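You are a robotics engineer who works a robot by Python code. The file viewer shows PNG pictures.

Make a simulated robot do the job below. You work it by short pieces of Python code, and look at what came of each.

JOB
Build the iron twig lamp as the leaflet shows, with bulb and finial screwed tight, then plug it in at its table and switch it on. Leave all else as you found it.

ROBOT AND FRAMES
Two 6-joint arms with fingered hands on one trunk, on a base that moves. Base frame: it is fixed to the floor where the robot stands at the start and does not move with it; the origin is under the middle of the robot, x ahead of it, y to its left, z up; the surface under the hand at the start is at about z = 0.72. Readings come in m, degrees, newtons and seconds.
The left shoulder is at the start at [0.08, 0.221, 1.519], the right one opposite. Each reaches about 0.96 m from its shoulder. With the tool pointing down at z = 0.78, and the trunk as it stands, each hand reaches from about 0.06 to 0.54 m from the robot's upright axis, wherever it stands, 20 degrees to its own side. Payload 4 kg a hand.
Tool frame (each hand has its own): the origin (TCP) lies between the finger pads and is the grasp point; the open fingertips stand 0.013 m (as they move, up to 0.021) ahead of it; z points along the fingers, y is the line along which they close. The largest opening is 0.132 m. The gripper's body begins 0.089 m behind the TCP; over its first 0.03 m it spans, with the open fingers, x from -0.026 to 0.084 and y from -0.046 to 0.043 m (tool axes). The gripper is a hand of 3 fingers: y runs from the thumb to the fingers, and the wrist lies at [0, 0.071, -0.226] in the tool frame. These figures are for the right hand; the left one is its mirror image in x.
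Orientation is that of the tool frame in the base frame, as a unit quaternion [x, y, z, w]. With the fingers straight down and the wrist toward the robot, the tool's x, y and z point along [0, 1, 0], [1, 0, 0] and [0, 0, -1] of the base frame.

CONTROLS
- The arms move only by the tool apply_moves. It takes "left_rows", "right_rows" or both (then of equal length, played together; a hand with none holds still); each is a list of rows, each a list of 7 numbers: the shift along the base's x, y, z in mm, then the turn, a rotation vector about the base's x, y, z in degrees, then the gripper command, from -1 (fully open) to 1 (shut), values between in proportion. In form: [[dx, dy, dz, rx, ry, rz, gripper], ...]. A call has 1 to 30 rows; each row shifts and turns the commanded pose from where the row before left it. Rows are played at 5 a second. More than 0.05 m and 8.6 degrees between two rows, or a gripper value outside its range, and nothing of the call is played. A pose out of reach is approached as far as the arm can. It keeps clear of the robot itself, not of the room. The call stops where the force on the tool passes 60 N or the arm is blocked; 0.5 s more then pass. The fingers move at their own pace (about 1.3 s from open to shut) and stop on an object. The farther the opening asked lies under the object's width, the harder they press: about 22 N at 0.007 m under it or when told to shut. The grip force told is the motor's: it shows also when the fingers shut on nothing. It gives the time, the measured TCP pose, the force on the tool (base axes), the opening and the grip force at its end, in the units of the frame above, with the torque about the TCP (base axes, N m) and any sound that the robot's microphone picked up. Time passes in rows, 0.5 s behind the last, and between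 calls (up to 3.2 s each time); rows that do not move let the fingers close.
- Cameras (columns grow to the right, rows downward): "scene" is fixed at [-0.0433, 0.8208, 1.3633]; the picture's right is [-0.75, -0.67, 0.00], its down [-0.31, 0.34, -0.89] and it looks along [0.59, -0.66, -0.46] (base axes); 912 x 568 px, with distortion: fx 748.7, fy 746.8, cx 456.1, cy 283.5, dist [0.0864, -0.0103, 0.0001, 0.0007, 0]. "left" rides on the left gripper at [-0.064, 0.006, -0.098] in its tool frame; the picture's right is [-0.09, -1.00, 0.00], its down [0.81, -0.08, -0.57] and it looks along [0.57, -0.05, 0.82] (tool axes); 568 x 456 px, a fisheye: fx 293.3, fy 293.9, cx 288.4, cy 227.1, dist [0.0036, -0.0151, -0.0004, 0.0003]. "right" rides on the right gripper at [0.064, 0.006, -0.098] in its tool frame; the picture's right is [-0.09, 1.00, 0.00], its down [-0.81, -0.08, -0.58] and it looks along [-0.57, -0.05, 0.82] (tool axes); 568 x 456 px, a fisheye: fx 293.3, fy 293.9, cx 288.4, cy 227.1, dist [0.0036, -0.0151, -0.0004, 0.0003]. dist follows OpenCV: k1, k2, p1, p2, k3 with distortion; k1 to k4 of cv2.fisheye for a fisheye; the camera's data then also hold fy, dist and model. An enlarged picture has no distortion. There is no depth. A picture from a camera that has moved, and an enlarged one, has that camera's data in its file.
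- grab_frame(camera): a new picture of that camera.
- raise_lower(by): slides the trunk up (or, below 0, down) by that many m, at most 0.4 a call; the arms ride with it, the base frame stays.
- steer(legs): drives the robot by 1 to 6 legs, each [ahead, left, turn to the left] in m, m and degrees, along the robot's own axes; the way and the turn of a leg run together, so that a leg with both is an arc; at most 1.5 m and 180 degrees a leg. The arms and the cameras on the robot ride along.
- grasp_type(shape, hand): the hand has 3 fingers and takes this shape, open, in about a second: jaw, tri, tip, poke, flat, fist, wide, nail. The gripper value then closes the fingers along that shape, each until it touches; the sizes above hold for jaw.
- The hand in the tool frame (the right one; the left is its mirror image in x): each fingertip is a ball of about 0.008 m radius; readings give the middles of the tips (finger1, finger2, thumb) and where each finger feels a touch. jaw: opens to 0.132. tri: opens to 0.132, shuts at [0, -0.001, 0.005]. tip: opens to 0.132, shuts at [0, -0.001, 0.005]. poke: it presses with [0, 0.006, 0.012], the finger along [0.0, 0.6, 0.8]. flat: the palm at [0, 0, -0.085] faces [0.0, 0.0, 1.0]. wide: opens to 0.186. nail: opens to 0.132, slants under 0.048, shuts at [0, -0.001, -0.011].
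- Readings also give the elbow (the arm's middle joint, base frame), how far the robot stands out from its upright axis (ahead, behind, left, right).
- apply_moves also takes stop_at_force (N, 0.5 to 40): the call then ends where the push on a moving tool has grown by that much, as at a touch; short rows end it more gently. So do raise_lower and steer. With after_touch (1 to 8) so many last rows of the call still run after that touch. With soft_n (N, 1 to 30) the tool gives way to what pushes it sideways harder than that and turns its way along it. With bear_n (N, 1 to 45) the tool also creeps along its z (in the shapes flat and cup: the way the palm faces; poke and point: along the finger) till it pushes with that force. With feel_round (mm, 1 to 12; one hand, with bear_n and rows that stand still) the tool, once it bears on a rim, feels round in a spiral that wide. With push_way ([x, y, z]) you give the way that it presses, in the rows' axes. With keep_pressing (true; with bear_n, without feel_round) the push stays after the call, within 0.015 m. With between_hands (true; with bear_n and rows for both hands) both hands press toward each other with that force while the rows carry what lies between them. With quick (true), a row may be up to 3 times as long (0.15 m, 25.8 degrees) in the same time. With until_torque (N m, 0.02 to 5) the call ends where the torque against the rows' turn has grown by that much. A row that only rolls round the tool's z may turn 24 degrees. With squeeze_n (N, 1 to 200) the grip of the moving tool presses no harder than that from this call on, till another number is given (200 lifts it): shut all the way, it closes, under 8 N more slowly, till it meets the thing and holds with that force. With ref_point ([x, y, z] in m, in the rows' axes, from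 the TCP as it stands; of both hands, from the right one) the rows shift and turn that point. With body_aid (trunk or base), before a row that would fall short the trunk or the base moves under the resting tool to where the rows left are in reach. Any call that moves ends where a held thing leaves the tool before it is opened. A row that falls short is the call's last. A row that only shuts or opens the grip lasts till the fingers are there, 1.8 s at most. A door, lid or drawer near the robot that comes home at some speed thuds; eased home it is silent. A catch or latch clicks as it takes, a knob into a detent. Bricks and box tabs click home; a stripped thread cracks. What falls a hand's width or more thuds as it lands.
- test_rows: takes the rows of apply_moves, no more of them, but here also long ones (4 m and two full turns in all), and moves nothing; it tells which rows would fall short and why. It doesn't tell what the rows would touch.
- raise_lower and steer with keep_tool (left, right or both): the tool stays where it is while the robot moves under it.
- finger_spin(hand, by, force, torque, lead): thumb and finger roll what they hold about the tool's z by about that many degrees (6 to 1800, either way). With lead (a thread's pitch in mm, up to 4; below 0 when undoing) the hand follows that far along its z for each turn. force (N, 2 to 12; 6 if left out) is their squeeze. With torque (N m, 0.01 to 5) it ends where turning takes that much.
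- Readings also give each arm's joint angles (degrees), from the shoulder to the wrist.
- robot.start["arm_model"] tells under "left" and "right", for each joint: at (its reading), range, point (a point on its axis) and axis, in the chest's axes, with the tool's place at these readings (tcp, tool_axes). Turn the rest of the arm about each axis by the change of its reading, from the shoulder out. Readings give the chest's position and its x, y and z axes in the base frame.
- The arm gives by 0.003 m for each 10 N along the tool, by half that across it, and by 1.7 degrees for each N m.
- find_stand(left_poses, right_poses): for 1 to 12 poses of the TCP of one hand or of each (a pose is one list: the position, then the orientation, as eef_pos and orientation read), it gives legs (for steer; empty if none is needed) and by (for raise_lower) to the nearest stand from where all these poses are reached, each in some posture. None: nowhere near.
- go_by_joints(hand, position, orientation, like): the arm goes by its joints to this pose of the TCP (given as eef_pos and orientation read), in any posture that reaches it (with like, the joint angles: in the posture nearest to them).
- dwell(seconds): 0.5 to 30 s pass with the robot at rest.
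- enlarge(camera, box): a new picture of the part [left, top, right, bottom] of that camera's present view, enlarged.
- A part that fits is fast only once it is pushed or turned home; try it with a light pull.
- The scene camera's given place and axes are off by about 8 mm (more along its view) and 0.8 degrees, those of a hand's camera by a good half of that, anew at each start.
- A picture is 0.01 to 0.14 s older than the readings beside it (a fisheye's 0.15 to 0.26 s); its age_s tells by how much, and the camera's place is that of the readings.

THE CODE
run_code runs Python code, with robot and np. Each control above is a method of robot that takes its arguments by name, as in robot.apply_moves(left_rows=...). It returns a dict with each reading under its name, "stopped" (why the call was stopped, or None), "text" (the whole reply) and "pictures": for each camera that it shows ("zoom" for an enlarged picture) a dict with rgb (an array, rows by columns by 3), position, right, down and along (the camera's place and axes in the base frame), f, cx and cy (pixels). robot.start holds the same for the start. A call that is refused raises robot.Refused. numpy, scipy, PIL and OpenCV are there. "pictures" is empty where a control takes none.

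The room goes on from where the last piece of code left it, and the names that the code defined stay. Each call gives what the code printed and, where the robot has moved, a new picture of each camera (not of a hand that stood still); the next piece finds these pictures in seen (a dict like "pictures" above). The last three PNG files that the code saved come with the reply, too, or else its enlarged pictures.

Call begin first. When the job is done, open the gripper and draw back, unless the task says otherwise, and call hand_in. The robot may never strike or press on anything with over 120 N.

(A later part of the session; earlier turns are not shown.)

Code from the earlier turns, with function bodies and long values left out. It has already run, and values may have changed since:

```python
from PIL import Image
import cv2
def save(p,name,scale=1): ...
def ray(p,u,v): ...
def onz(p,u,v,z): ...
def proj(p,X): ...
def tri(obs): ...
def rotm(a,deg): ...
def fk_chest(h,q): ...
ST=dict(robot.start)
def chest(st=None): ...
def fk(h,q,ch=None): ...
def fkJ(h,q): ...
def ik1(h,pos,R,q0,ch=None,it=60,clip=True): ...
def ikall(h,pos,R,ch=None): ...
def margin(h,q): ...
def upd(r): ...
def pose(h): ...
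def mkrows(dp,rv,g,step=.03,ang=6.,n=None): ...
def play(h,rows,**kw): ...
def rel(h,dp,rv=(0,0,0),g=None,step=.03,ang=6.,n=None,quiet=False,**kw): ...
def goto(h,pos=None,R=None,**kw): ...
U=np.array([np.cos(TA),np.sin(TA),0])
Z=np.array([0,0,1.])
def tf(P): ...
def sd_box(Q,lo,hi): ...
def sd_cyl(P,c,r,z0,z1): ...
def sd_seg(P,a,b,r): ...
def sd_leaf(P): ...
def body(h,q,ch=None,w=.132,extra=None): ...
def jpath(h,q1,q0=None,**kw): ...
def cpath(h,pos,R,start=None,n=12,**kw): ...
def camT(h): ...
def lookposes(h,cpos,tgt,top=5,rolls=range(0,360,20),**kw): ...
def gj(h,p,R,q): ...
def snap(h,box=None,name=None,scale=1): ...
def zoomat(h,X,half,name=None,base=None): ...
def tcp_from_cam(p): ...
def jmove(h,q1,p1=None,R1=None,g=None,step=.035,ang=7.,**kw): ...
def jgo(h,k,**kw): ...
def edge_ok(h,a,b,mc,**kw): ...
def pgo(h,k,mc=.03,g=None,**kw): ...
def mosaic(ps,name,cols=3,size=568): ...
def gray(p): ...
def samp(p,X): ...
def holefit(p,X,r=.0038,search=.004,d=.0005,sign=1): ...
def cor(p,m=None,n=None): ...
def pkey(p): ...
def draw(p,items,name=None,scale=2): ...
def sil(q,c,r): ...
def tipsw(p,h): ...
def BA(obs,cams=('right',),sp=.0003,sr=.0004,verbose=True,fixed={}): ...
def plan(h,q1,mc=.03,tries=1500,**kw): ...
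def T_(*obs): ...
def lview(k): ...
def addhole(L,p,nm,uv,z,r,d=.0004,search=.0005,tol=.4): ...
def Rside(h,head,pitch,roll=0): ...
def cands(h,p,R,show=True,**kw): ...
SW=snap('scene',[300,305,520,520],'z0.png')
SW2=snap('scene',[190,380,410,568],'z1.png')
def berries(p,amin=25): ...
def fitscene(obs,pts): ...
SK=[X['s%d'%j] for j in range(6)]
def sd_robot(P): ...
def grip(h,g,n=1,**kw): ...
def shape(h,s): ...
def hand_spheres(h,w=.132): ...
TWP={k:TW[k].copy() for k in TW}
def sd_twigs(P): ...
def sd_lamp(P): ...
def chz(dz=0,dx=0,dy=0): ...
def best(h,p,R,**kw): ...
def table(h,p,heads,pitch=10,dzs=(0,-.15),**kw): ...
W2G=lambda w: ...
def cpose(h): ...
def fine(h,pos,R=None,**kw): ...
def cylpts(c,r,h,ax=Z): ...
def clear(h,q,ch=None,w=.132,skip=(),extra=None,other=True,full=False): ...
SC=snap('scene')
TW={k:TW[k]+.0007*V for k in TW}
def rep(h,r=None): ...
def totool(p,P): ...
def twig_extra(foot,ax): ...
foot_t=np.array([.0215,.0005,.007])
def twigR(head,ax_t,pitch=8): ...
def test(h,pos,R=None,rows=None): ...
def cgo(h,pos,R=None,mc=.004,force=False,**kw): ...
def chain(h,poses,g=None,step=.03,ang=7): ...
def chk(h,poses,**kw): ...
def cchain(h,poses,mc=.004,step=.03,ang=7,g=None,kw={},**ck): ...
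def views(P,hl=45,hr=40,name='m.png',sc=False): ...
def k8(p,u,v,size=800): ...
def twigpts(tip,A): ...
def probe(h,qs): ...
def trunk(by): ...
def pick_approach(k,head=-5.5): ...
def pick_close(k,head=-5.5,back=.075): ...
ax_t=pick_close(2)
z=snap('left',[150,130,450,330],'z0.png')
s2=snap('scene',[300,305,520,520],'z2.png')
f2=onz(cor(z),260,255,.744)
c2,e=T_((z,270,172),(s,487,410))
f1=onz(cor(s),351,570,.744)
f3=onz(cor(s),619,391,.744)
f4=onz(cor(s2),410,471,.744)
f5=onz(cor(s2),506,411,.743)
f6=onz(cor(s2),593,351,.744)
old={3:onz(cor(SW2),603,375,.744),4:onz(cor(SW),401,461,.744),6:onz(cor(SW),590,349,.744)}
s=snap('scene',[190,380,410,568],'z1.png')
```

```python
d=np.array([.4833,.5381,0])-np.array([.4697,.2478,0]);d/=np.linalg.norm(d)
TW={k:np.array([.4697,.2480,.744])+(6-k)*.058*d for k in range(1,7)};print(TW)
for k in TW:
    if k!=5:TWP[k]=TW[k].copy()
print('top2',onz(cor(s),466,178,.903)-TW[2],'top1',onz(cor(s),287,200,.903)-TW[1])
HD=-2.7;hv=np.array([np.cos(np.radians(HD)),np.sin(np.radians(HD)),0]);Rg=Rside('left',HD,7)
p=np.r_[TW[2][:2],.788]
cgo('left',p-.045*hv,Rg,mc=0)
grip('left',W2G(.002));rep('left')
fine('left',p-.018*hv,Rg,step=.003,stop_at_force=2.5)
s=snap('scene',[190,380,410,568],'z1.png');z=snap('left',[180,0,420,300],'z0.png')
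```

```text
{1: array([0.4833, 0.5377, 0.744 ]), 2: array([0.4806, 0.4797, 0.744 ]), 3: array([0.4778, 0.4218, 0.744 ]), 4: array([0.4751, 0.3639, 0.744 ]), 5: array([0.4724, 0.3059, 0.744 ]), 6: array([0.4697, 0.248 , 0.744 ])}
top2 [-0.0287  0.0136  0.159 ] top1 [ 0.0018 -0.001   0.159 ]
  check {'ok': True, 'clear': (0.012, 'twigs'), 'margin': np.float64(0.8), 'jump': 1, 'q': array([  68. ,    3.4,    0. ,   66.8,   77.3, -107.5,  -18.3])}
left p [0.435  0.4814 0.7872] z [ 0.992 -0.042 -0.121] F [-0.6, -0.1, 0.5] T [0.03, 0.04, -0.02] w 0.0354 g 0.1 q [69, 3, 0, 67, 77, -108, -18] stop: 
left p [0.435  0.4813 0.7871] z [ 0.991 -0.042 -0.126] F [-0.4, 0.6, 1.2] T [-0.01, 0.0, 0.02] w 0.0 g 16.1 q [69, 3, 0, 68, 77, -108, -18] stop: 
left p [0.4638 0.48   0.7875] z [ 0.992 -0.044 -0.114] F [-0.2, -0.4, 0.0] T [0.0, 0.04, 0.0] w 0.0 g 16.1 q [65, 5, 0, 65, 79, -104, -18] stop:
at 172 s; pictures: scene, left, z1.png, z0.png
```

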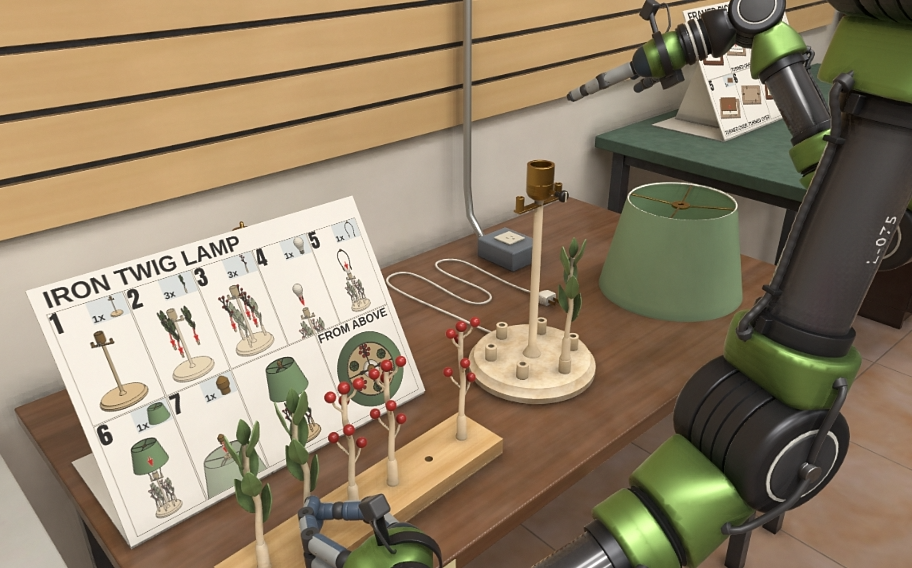

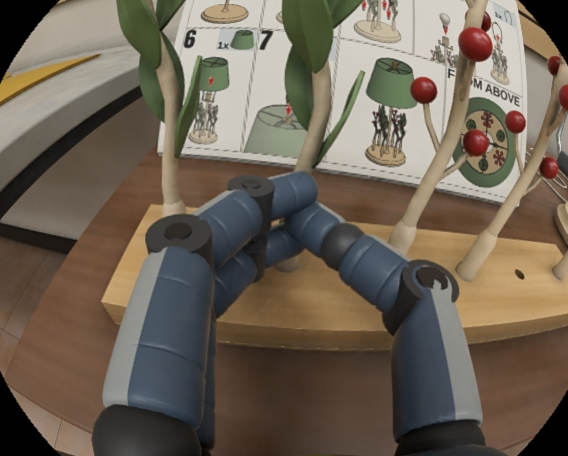

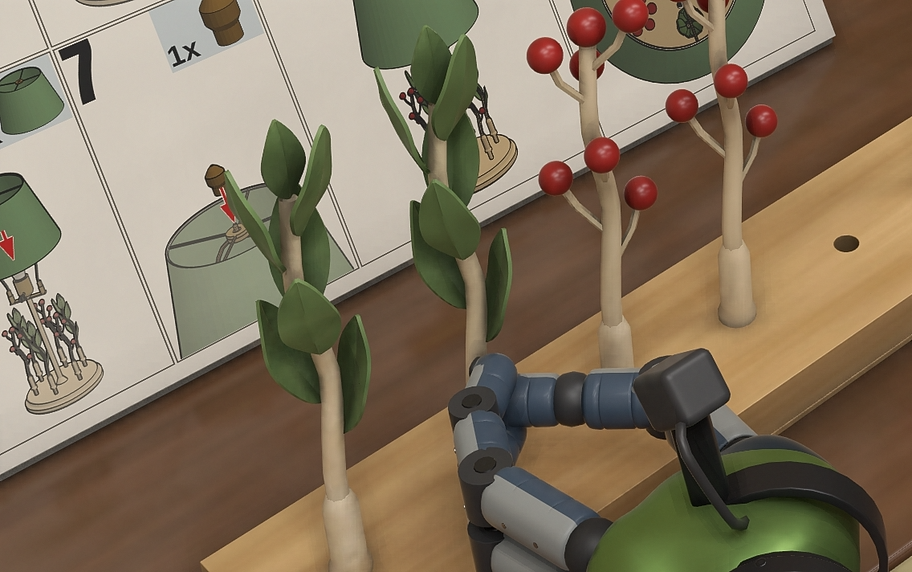

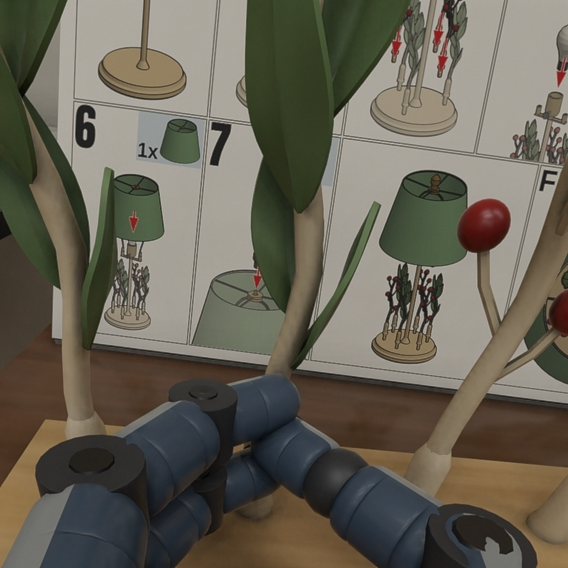

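```python
print('top2',onz(cor(s),432,108,.903)-TW[2])
rel('left',-.015*hv,quiet=True);grip('left',W2G(.036))
s=snap('scene',[190,380,410,568],'z1.png')
def pick_approach(k,head=HD,pitch=7):
    Rg=Rside('left',head,pitch);pg=np.r_[TW[k][:2],.765]-.005*Rg[:,2];hv=np.array([np.cos(np.radians(head)),np.sin(np.radians(head)),0])
    cgo('left',pg-.035*hv+[0,0,.005],Rg,mc=0.001)
    fine('left',pg+[0,0,.002],Rg,stop_at_force=4)
    r=rel('left',[0,0,-.007],step=.001,stop_at_force=1.5)
    z=snap('left',[230,160,360,290]);q=cor(z)
    draw(z,[(q,cylpts(np.r_[TW[k][:2],.744],.0073,0),(0,255,0)),(q,cylpts(np.r_[TW[k][:2],.779],.004,0),(0,255,0))],'z0.png',1.3)
    print('foot in tool',totool(z,np.r_[TW[k][:2],.743]),tcp_from_cam(z)[0]);return z
z=pick_approach(2)
```

```text
top2 [ 0.0082 -0.0011  0.159 ]
  check {'ok': True, 'clear': (0.005, 'twigs'), 'margin': np.float64(9.0), 'jump': 1, 'q': array([  67.2,    5.2,    0. ,   61.2,   76.5, -106. ,  -21.9])}
left p [0.4424 0.4815 0.7716] z [ 0.991 -0.051 -0.12 ] F [0.1, 0.2, 0.6] T [-0.02, 0.0, -0.01] w 0.036 g 0.0 q [68, 5, 0, 62, 76, -107, -22] stop: 
left p [0.4753 0.48   0.7666] z [ 0.991 -0.049 -0.121] F [0.3, 0.4, 0.1] T [0.02, -0.01, -0.01] w 0.036 g 0.1 q [63, 8, 0, 58, 78, -102, -22] stop: 
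left p [0.4753 0.4815 0.763 ] z [ 0.991 -0.051 -0.123] F [-0.5, 0.5, 1.4] T [0.04, 0.01, -0.01] w 0.0361 g 0.1 q [63, 8, 0, 56, 78, -102, -23] stop: stopped in row 6 (left hand): the force on the tool changed by as much as was asked; the commanded pose now li
    > left_touch: [-, [0.0176, 0.0254, 0.0062], -]
foot in tool [ 0.0207 -0.0004  0.0076] [0.4756 0.4804 0.7644]
at 178 s; pictures: scene, left, z1.png, z0.png
```

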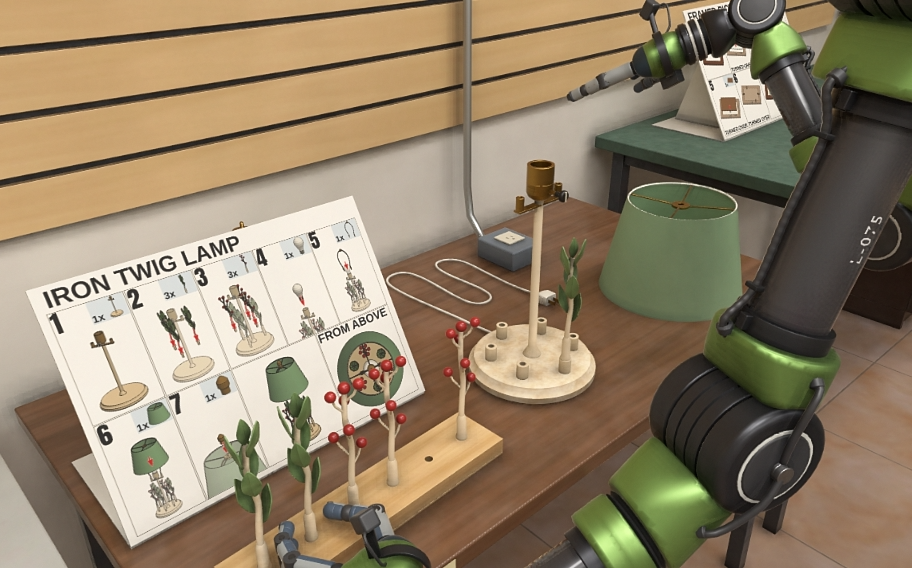

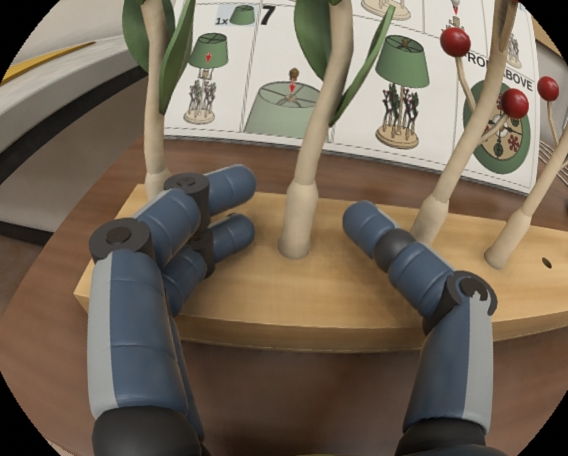

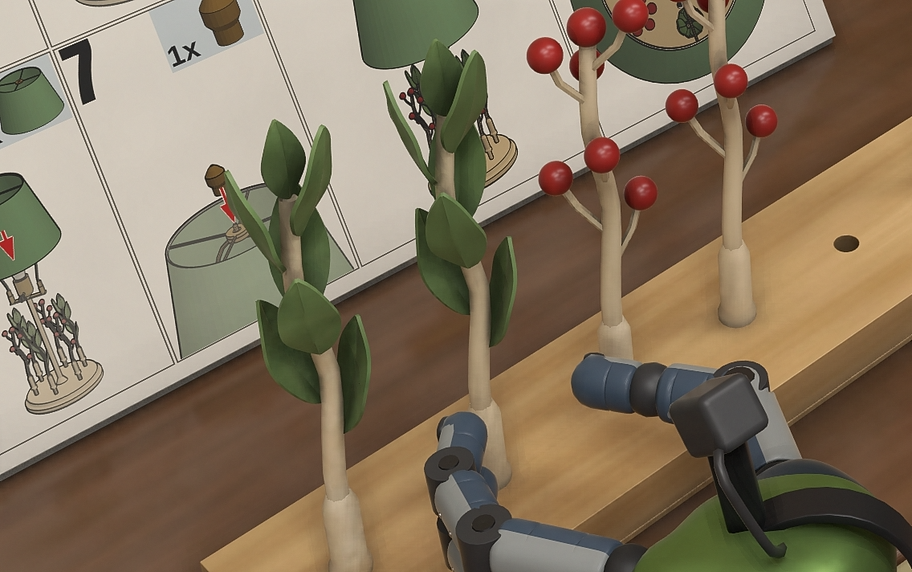

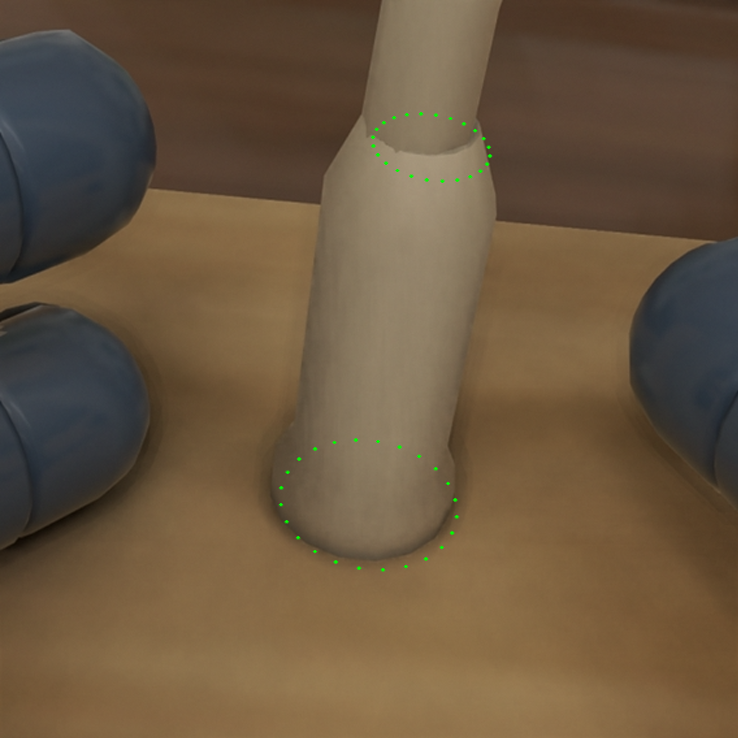

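```python
rel('left',hv*.001+[0,0,.0007],quiet=True)
grip('left',W2G(.02));grip('left',1,squeeze_n=11);grip('left',1,3);rep('left');print(ST['left_fingertips'])
Zb=snap('left',[180,0,420,300],'z0.png')
```

```text
left p [0.4758 0.4814 0.7634] z [ 0.991 -0.051 -0.121] F [0.1, -0.7, 0.4] T [0.02, 0.0, -0.03] w 0.0076 g 7.6 q [63, 8, 0, 56, 78, -102, -23] stop: 
    > left_touch: [[-0.0106, 0.0074, 0.0028], [0.0127, 0.0078, 0.0053], [-0.0004, -0.0049, 0.0038]]
[[-0.0114, 0.0133, 0.005], [0.0119, 0.013, 0.0053], [0.0002, -0.0124, 0.0044]]
at 182 s; pictures: scene, left, z0.png
```

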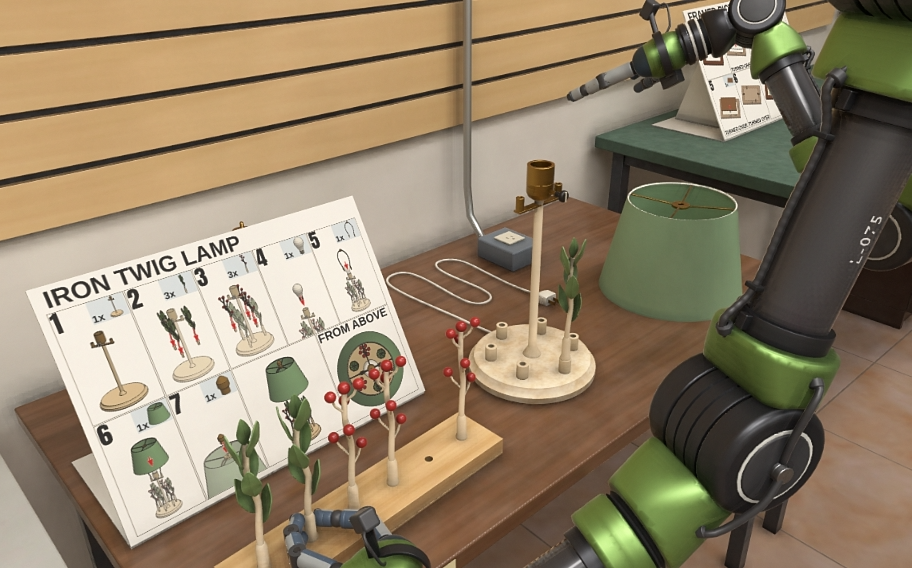

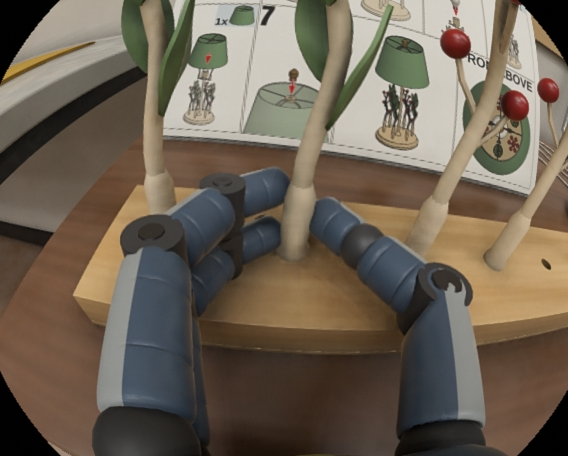

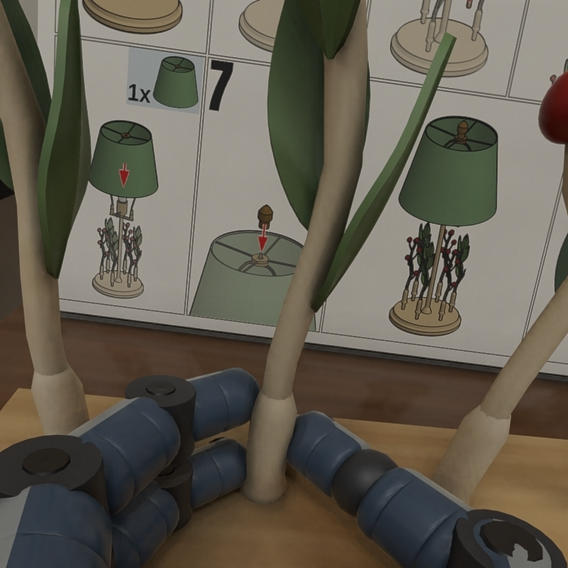

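```python
def lift_out(k,head=HD,back=.07):
    hv=np.array([np.cos(np.radians(head)),np.sin(np.radians(head)),0])
    t0,R0,_=cpose('left');Zb=snap('left',[180,0,420,300])
    for dz in(.008,.012,.016):
        r=rel('left',[0,0,dz],step=.003,stop_at_force=5);assert not r['stopped']
    TWP[k]=None
    Za=snap('left',[180,0,420,300]);mosaic([Zb,Za],'m.png',2)
    return R0.T@Z
ax_t=lift_out(2)
```

```text
left p [0.4761 0.4802 0.7713] z [ 0.991 -0.051 -0.123] F [-0.6, 0.1, -0.7] T [-0.02, 0.0, 0.02] w 0.0076 g 8.0 q [63, 7, 0, 59, 78, -102, -21] stop: 
    > left_touch: [[-0.011, 0.0069, 0.003], [0.0123, 0.0066, 0.0034], [0.0, -0.0054, 0.003]]
left p [0.4759 0.4801 0.7838] z [ 0.991 -0.051 -0.123] F [0.5, 1.0, -1.8] T [0.0, 0.01, 0.0] w 0.0077 g 7.6 q [63, 6, 0, 63, 79, -103, -18] stop: 
    > left_touch: [[-0.0103, 0.007, 0.0034], [0.0112, 0.0074, 0.0039], [0.0005, -0.0058, 0.0034]]
left p [0.4759 0.4801 0.8003] z [ 0.991 -0.049 -0.123] F [0.0, -0.2, 0.1] T [-0.02, 0.01, -0.01] w 0.0066 g 7.6 q [63, 5, 0, 67, 80, -104, -15] stop: 
    > left_touch: [[-0.0113, 0.0058, 0.0033], [0.0125, 0.0063, 0.0043], [0.0004, -0.0057, 0.0034]]
at 186 s; pictures: scene, left, m.png
```

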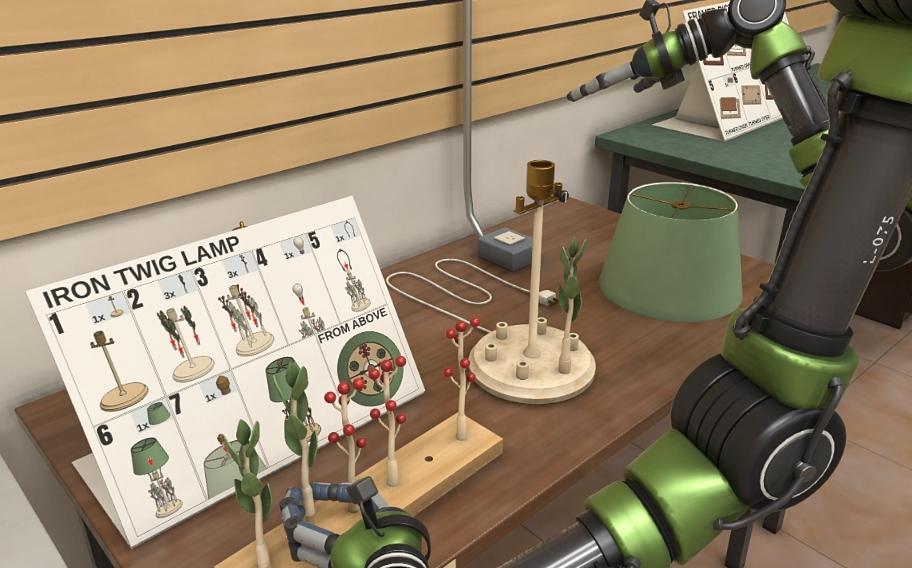

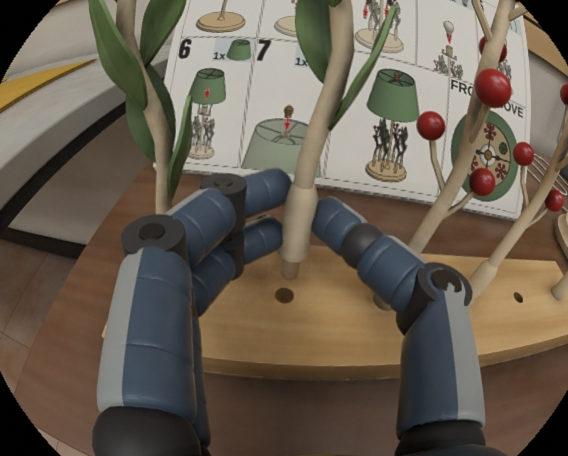

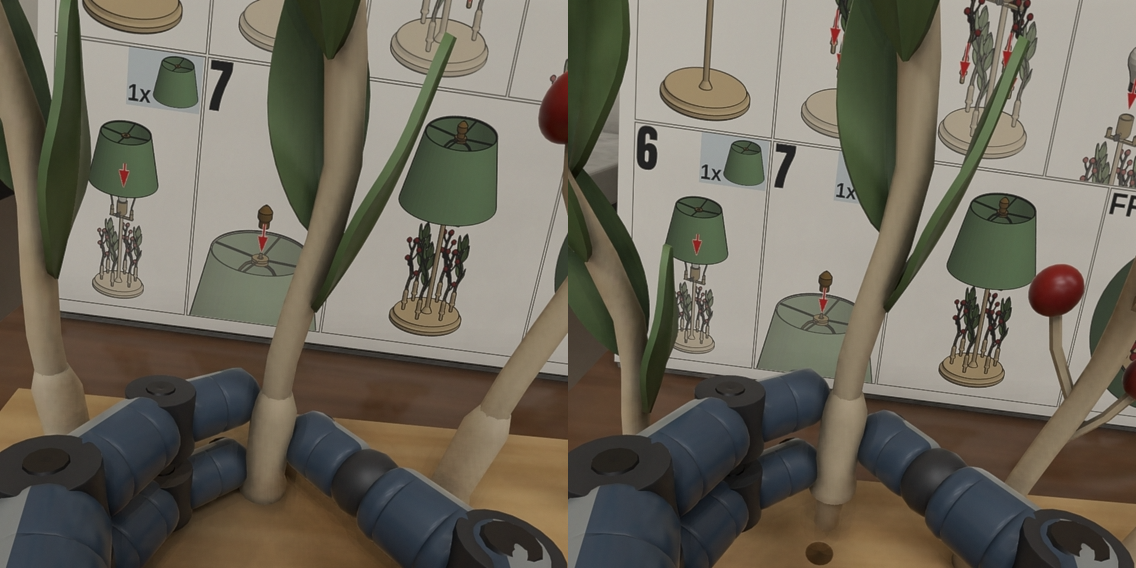

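```python
EX=twig_extra(foot_t,ax_t)
rel('left',-.06*hv,step=.01,stop_at_force=4,squeeze_n=14)
trunk(.06)
cchain('left',[([.405,.32,.805],twigR(-8,ax_t)),([.405,.2,.81],twigR(-27,ax_t)),([.42,.12,.82],twigR(-32,ax_t)),([.39,.05,.84],twigR(-20,ax_t))],mc=0.002,extra=EX)
RB=twigR(25,ax_t);pB=np.array([.43,-.085,.84])
o=cands('left',pB,RB,w=.01,extra=EX)
for k in o:print(k['q'].round(),jpath('left',k['q'],w=.01,extra=EX))
R5=twigR(28,ax_t);p5=SK[5]+[0,0,.03]-R5@foot_t
for k in o:print(cpath('left',p5,R5,start=k['q'],w=.01,extra=EX))
```

```text
left p [0.4149 0.4827 0.8012] z [ 0.991 -0.051 -0.12 ] F [0.3, 0.5, -0.4] T [-0.03, 0.0, -0.01] w 0.0063 g 10.2 q [72, 1, 0, 72, 77, -112, -16] stop: 
    > left_touch: [[-0.0117, 0.0077, 0.0026], [0.012, 0.0071, 0.0046], [-0.0008, -0.0048, 0.0037]]
left True [  71.    8.    0.   52.   73. -108.  -29.] {'table': 0.06, 'twigs': 0.04, 'stand': 0.052}
right True [ 13.   0.   0. 127.  44. -76.  74.] {}
[0.0024, 0.0004, 1.3964] None
  check [((0.008, 'twigs'), [60.0, -14.0, 0.0, 77.0, 76.0, -104.0, -25.0]), ((0.007, 'twigs'), [42.0, -17.0, 0.0, 80.0, 76.0, -104.0, -25.0]), ((0.027, 'twigs'), [22.0, -19.0, 0.0, 83.0, 83.0, -92.0, -21.0]), ((0.005, 'twigs'), [-12.0, -31.0, 0.0, 94.0, 106.0, -50.0, -26.0])]
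left p [0.39   0.0497 0.8408] z [ 0.935 -0.333 -0.123] F [-0.1, 0.2, -1.2] T [-0.02, 0.01, -0.02] w 0.0074 g 10.0 q [-13, -31, 0, 94, 107, -49, -27] stop: 
    > left_touch: [[-0.0114, 0.0068, 0.0024], [0.012, 0.0065, 0.0033], [-0.0006, -0.0045, 0.003]]
   [-70.   2.   0.  67.  82.  56.  26.] (0.063, 'arm') 37 105
   [ -70.    2.    0.   67.  -98.  -56. -154.] (0.063, 'arm') 18 205
[-70.   2.   0.  67.  82.  56.  26.] (-0.035, 'twigs')
[ -70.    2.    0.   67.  -98.  -56. -154.] (-0.053, 'table')
{'ok': True, 'clear': (0.005, 'lamp'), 'margin': np.float64(38.1), 'jump': 2, 'q': array([-51.4,   6.5,   0. ,  58. ,  68.7,  42.5,  37.1])}
{'ok': True, 'clear': (0.005, 'lamp'), 'margin': np.float64(18.6), 'jump': 2, 'q': array([ -51.4,    6.5,    0. ,   58. , -111.3,  -42.5, -142.9])}
at 195 s; pictures: scene, left
```

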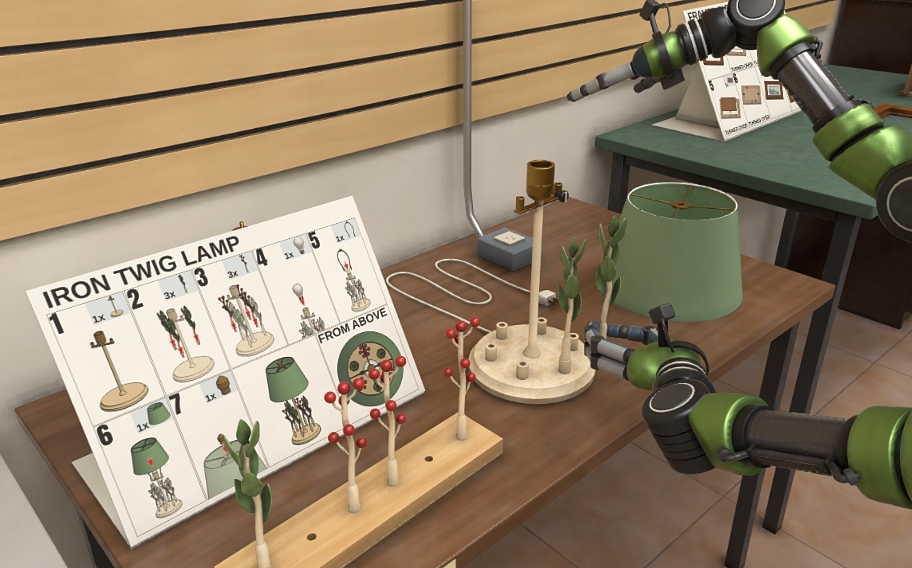

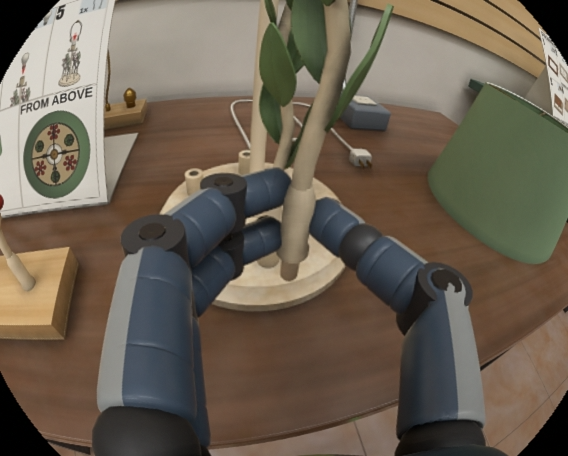

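```python
for pA,hA,pB,hB in(([.38,-.06,.88],-28,[.41,-.10,.86],15),([.38,-.07,.93],-25,[.40,-.10,.92],5),([.39,-.07,.94],-22,[.40,-.08,.93],0)):
    c=cpath('left',pA,twigR(hA,ax_t),w=.01,extra=EX);print(c)
    if not c['ok']:continue
    for k in cands('left',pB,twigR(hB,ax_t),False,w=.01,extra=EX):
        if k['q'][5]>0:print('    ',k['q'].round(),jpath('left',k['q'],c['q'],w=.01,extra=EX),chk and cpath('left',[.45,-.075,.83],twigR(25,ax_t),start=k['q'],w=.01,extra=EX))
```

```text
{'ok': True, 'clear': (0.007, 'twigs'), 'margin': np.float64(35.2), 'jump': 3, 'q': array([-39.6, -26.9,   0. ,  99.5, 109.8, -30.5, -20.8])}
     [-73.  -4.   0.  78.  82.  48.  22.] (0.047, 'twigs') {'ok': True, 'clear': (0.051, 'lamp'), 'margin': np.float64(34.9), 'jump': 1, 'q': array([-66.9,   2.6,   0. ,  64.7,  79.2,  52.6,  29.1])}
{'ok': True, 'clear': (0.008, 'twigs'), 'margin': np.float64(34.6), 'jump': 4, 'q': array([-45.7, -28.6,   0. , 109.3,  99.8, -19.7,  -7.6])}
     [-71. -13.   0.  97.  90.  36.   8.] (0.047, 'self') {'ok': True, 'clear': (0.05, 'self'), 'margin': np.float64(36.3), 'jump': 3, 'q': array([-66.9,   2.6,   0. ,  64.7,  79.2,  52.7,  29.2])}
{'ok': True, 'clear': (0.007, 'twigs'), 'margin': np.float64(34.6), 'jump': 5, 'q': array([-47.2, -27.7,   0. , 110.5,  95.9, -15. ,  -2.8])}
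     [-67. -19.   0. 103.  90.  26.   7.] (0.052, 'self') {'ok': True, 'clear': (0.051, 'lamp'), 'margin': np.float64(39.2), 'jump': 4, 'q': array([-66.9,   2.6,   0. ,  64.7,  79.2,  52.7,  29.2])}
at 195 s; pictures: none, as the robot has not moved
```

```python
cchain('left',[([.378,.02,.86],twigR(-22,ax_t)),([.39,-.07,.94],twigR(-22,ax_t))],extra=EX,mc=.003)
k=[k for k in cands('left',[.40,-.08,.93],twigR(0,ax_t),False,w=.01,extra=EX) if k['q'][5]>0][0]
print(jpath('left',k['q'],w=.01,extra=EX))
gj('left',k['p'],k['R'],k['q'])
assert ST['left_joint angles'][5]>0
hv5=np.array([np.cos(np.radians(28)),np.sin(np.radians(28)),0])
cchain('left',[([.45,-.08,.84],twigR(25,ax_t)),(p5+[-.02,-.025,.004],R5),(p5,R5)],extra=EX,mc=.003)
```

```text
check [((0.008, 'twigs'), [-24.0, -32.0, 0.0, 98.0, 110.0, -42.0, -25.0]), ((0.024, 'twigs'), [-47.0, -28.0, 0.0, 110.0, 96.0, -15.0, -3.0])]
left p [ 0.3884 -0.0674  0.9426] z [ 0.92  -0.371 -0.124] F [0.0, -0.2, -0.4] T [0.0, 0.01, 0.01] w 0.0073 g 10.0 q [-47, -29, 0, 112, 94, -15, -2] stop: 
    > left_touch: [[-0.0111, 0.0075, 0.0029], [0.0127, 0.0066, 0.0038], [-0.0005, -0.0055, 0.0035]]
(0.052, 'self')
left p [ 0.4009 -0.08    0.9299] z [ 0.992  0.001 -0.123] F [0.0, -0.6, -0.3] T [0.03, 0.02, -0.02] w 0.007 g 9.9 q [-68, -19, 0, 103, 90, 27, 7] stop: 
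    > left_touch: [[-0.0109, 0.0067, 0.0029], [0.0126, 0.0071, 0.0035], [0.0004, -0.0055, 0.0032]]
  check [((0.054, 'self'), [-67.0, 2.0, 0.0, 67.0, 81.0, 52.0, 26.0]), ((0.016, 'lamp'), [-56.0, 7.0, 0.0, 58.0, 73.0, 46.0, 34.0]), ((0.009, 'twigs'), [-51.0, 6.0, 0.0, 59.0, 69.0, 42.0, 37.0])]
left p [ 0.5392 -0.027   0.8199] z [ 0.878  0.461 -0.126] F [-0.3, 0.4, -0.5] T [0.0, 0.01, 0.0] w 0.0071 g 9.8 q [-52, 6, 0, 59, 69, 43, 37] stop: 
    > left_touch: [[-0.0105, 0.0066, 0.0034], [0.0121, 0.0065, 0.0033], [-0.0004, -0.0046, 0.0029]]
at 202 s; pictures: scene, left
```

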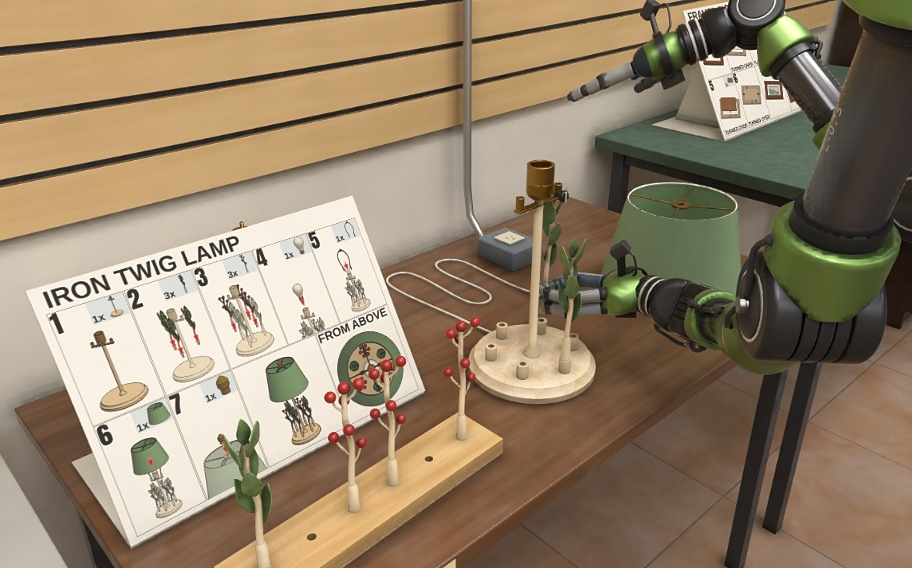

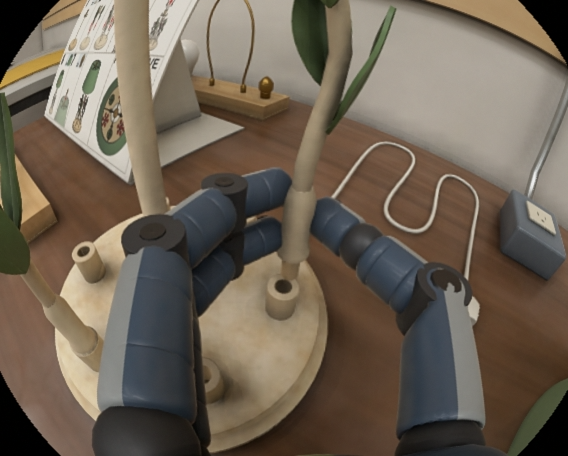

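```python
def views2(P,hl=45,hs=22,name='m.png'):
    a=snap('left');zl=zoomat('left',P,hl,None,cor(a));u,v=proj(cor(SC),P)[0];zs=snap('scene',[u-hs,v-hs,u+hs,v+hs])
    im=np.hstack([cv2.resize(zl['rgb'],(800,800)),cv2.resize(zs['rgb'][:,170:742],(800,800))]);Image.fromarray(im).save(name);return zl,zs
def ks(p,u,v):
    s=572/800;return (p,(u+.5)*s-.5+170,(v+.5)*s-.5)
zl,zs=views2(SK[5]+[0,0,.015])
```

```text
at 202 s; pictures: m.png
```

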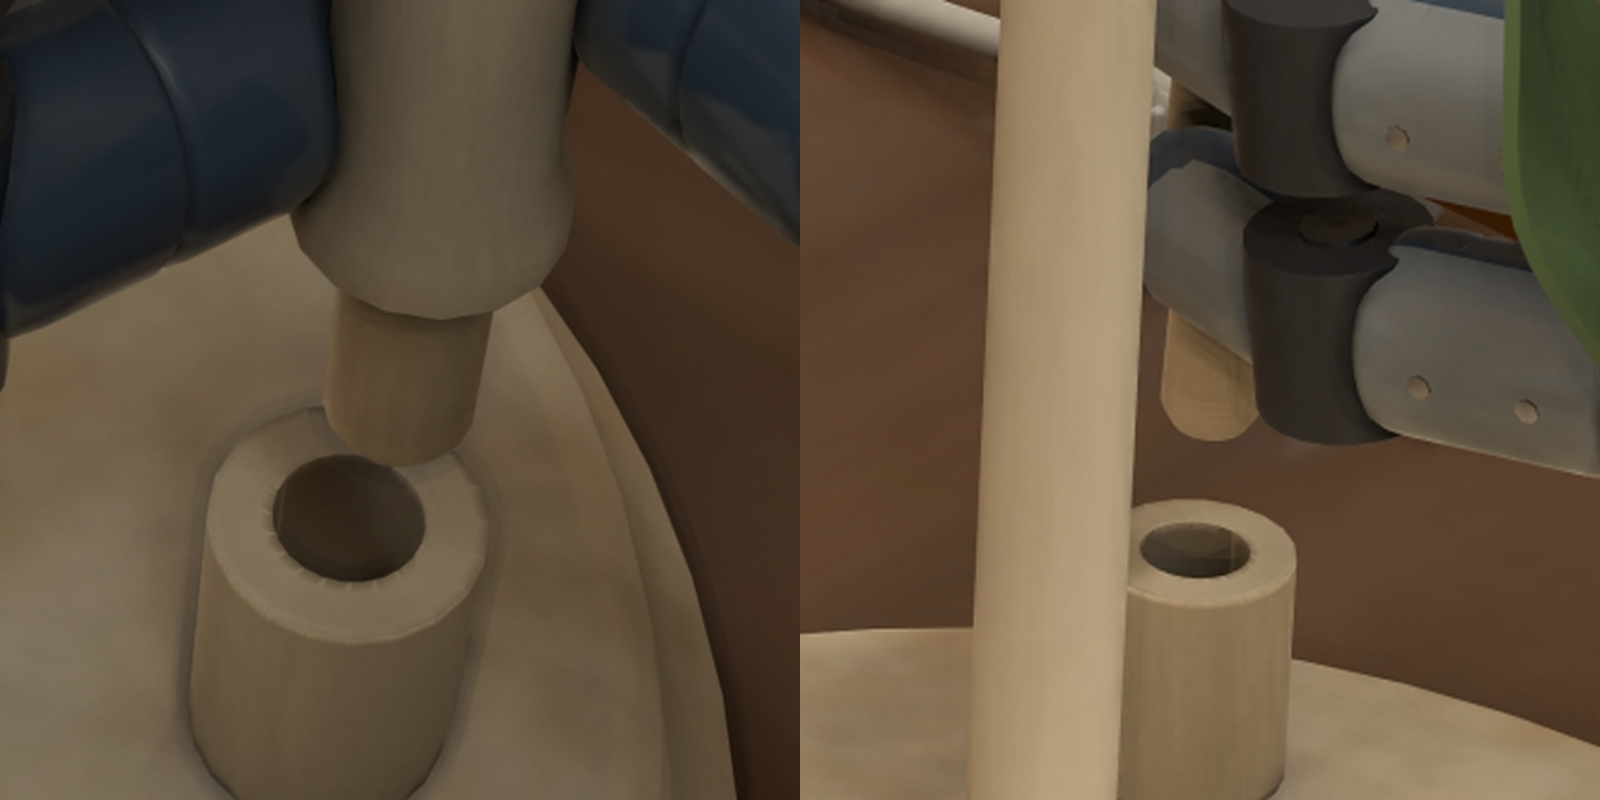

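```python
hole,e=T_(k8(zl,349,517),ks(zs,395,550));tip,e2=T_(k8(zl,399,397),ks(zs,411,397));d=hole-tip;print(hole,SK[5],e,e2,d*1e3,totool(zl,tip))
assert np.linalg.norm(d[:2])<.005
rel('left',[d[0],d[1],d[2]+.008],quiet=True)
zl,zs=views2(SK[5]+[0,0,.012])
```

```text
[ 0.5436 -0.0229  0.7694] [ 0.5444 -0.0245  0.7681] [0.5, 0.5] [0.1, 0.1] [  0.0299   1.9641 -13.9228] [0.0359 0.0005 0.0088]
at 202 s; pictures: scene, left, m.png
```

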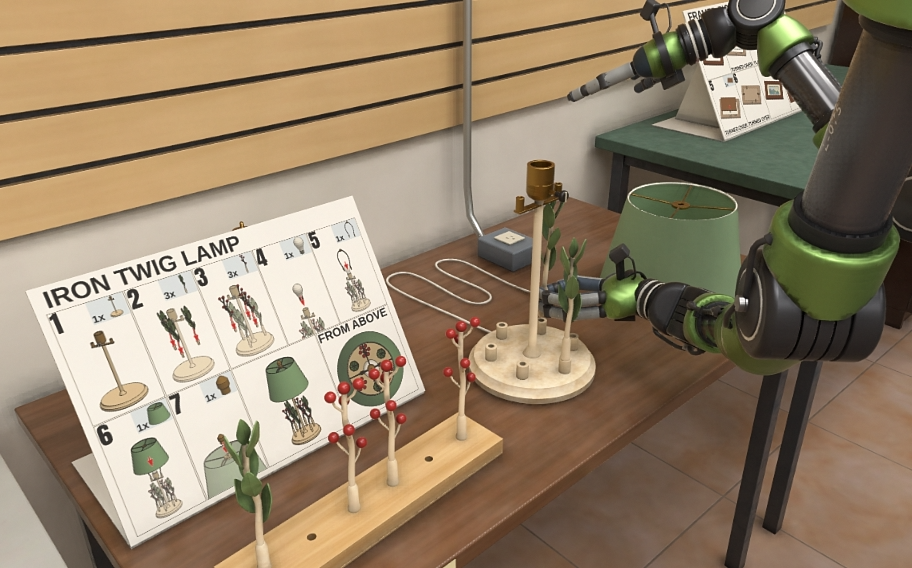

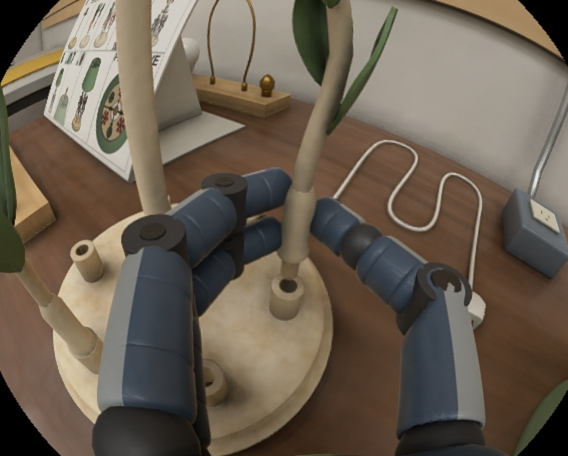

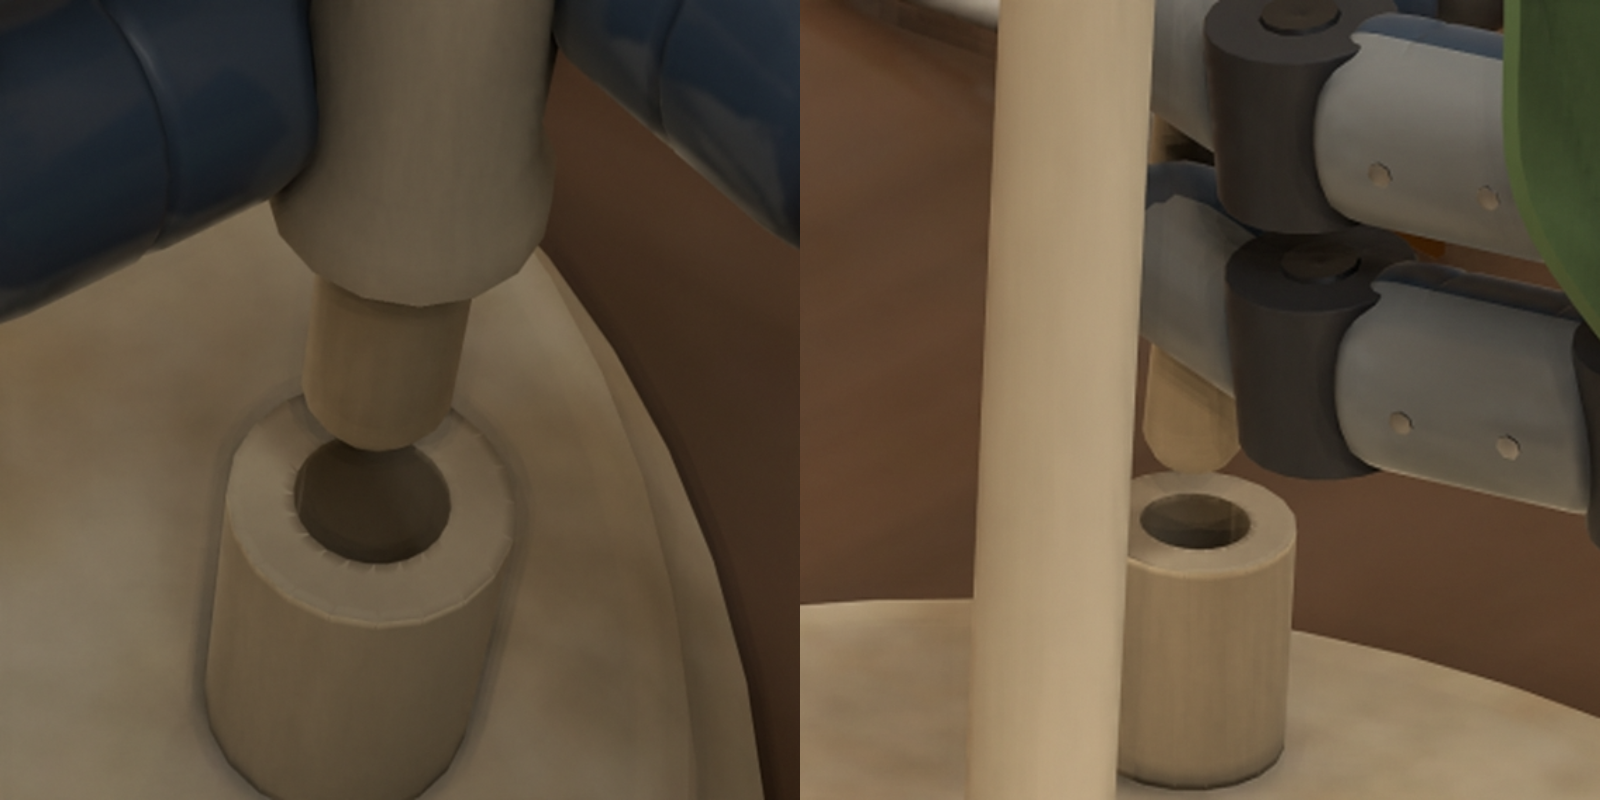

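```python
hole,e=T_(k8(zl,372,499),ks(zs,395,521));tip,e2=T_(k8(zl,378,383),ks(zs,393,429));d=hole-tip;print(d*1e3)
def seat(d):
    rel('left',[d[0],d[1],0],quiet=True)
    r=rel('left',[0,0,d[2]-.012],step=.002,stop_at_force=4)
    if r['stopped']:return r
    r=rel('left',[0,0,-.014],step=.001,stop_at_force=10,squeeze_n=22);return r
r=seat(d)
zl,zs=views2(SK[5]+[0,0,.005])
```

```text
[-0.1595 -0.9961 -9.78  ]
left p [ 0.54   -0.0263  0.7928] z [ 0.878  0.461 -0.126] F [-0.7, -0.6, -0.2] T [-0.01, 0.01, 0.02] w 0.007 g 10.0 q [-52, 9, 0, 50, 63, 45, 45] stop: 
    > left_touch: [[-0.0115, 0.0067, 0.0029], [0.0125, 0.0066, 0.0038], [-0.0001, -0.0053, 0.0026]]
left p [ 0.5421 -0.026   0.7874] z [ 0.878  0.461 -0.126] F [2.5, 1.4, 2.6] T [0.05, 0.08, 0.01] w 0.0071 g 21.9 q [-51, 10, 0, 47, 61, 46, 47] stop: stopped in row 11 (left hand): the force on the tool changed by as much as was asked; the commanded pose now l
    > left_touch: [[-0.011, 0.0061, 0.0023], [0.0122, 0.007, 0.0045], [-0.0002, -0.0048, 0.0033]]
    > heard: snap
at 208 s; pictures: scene, left, m.png
```

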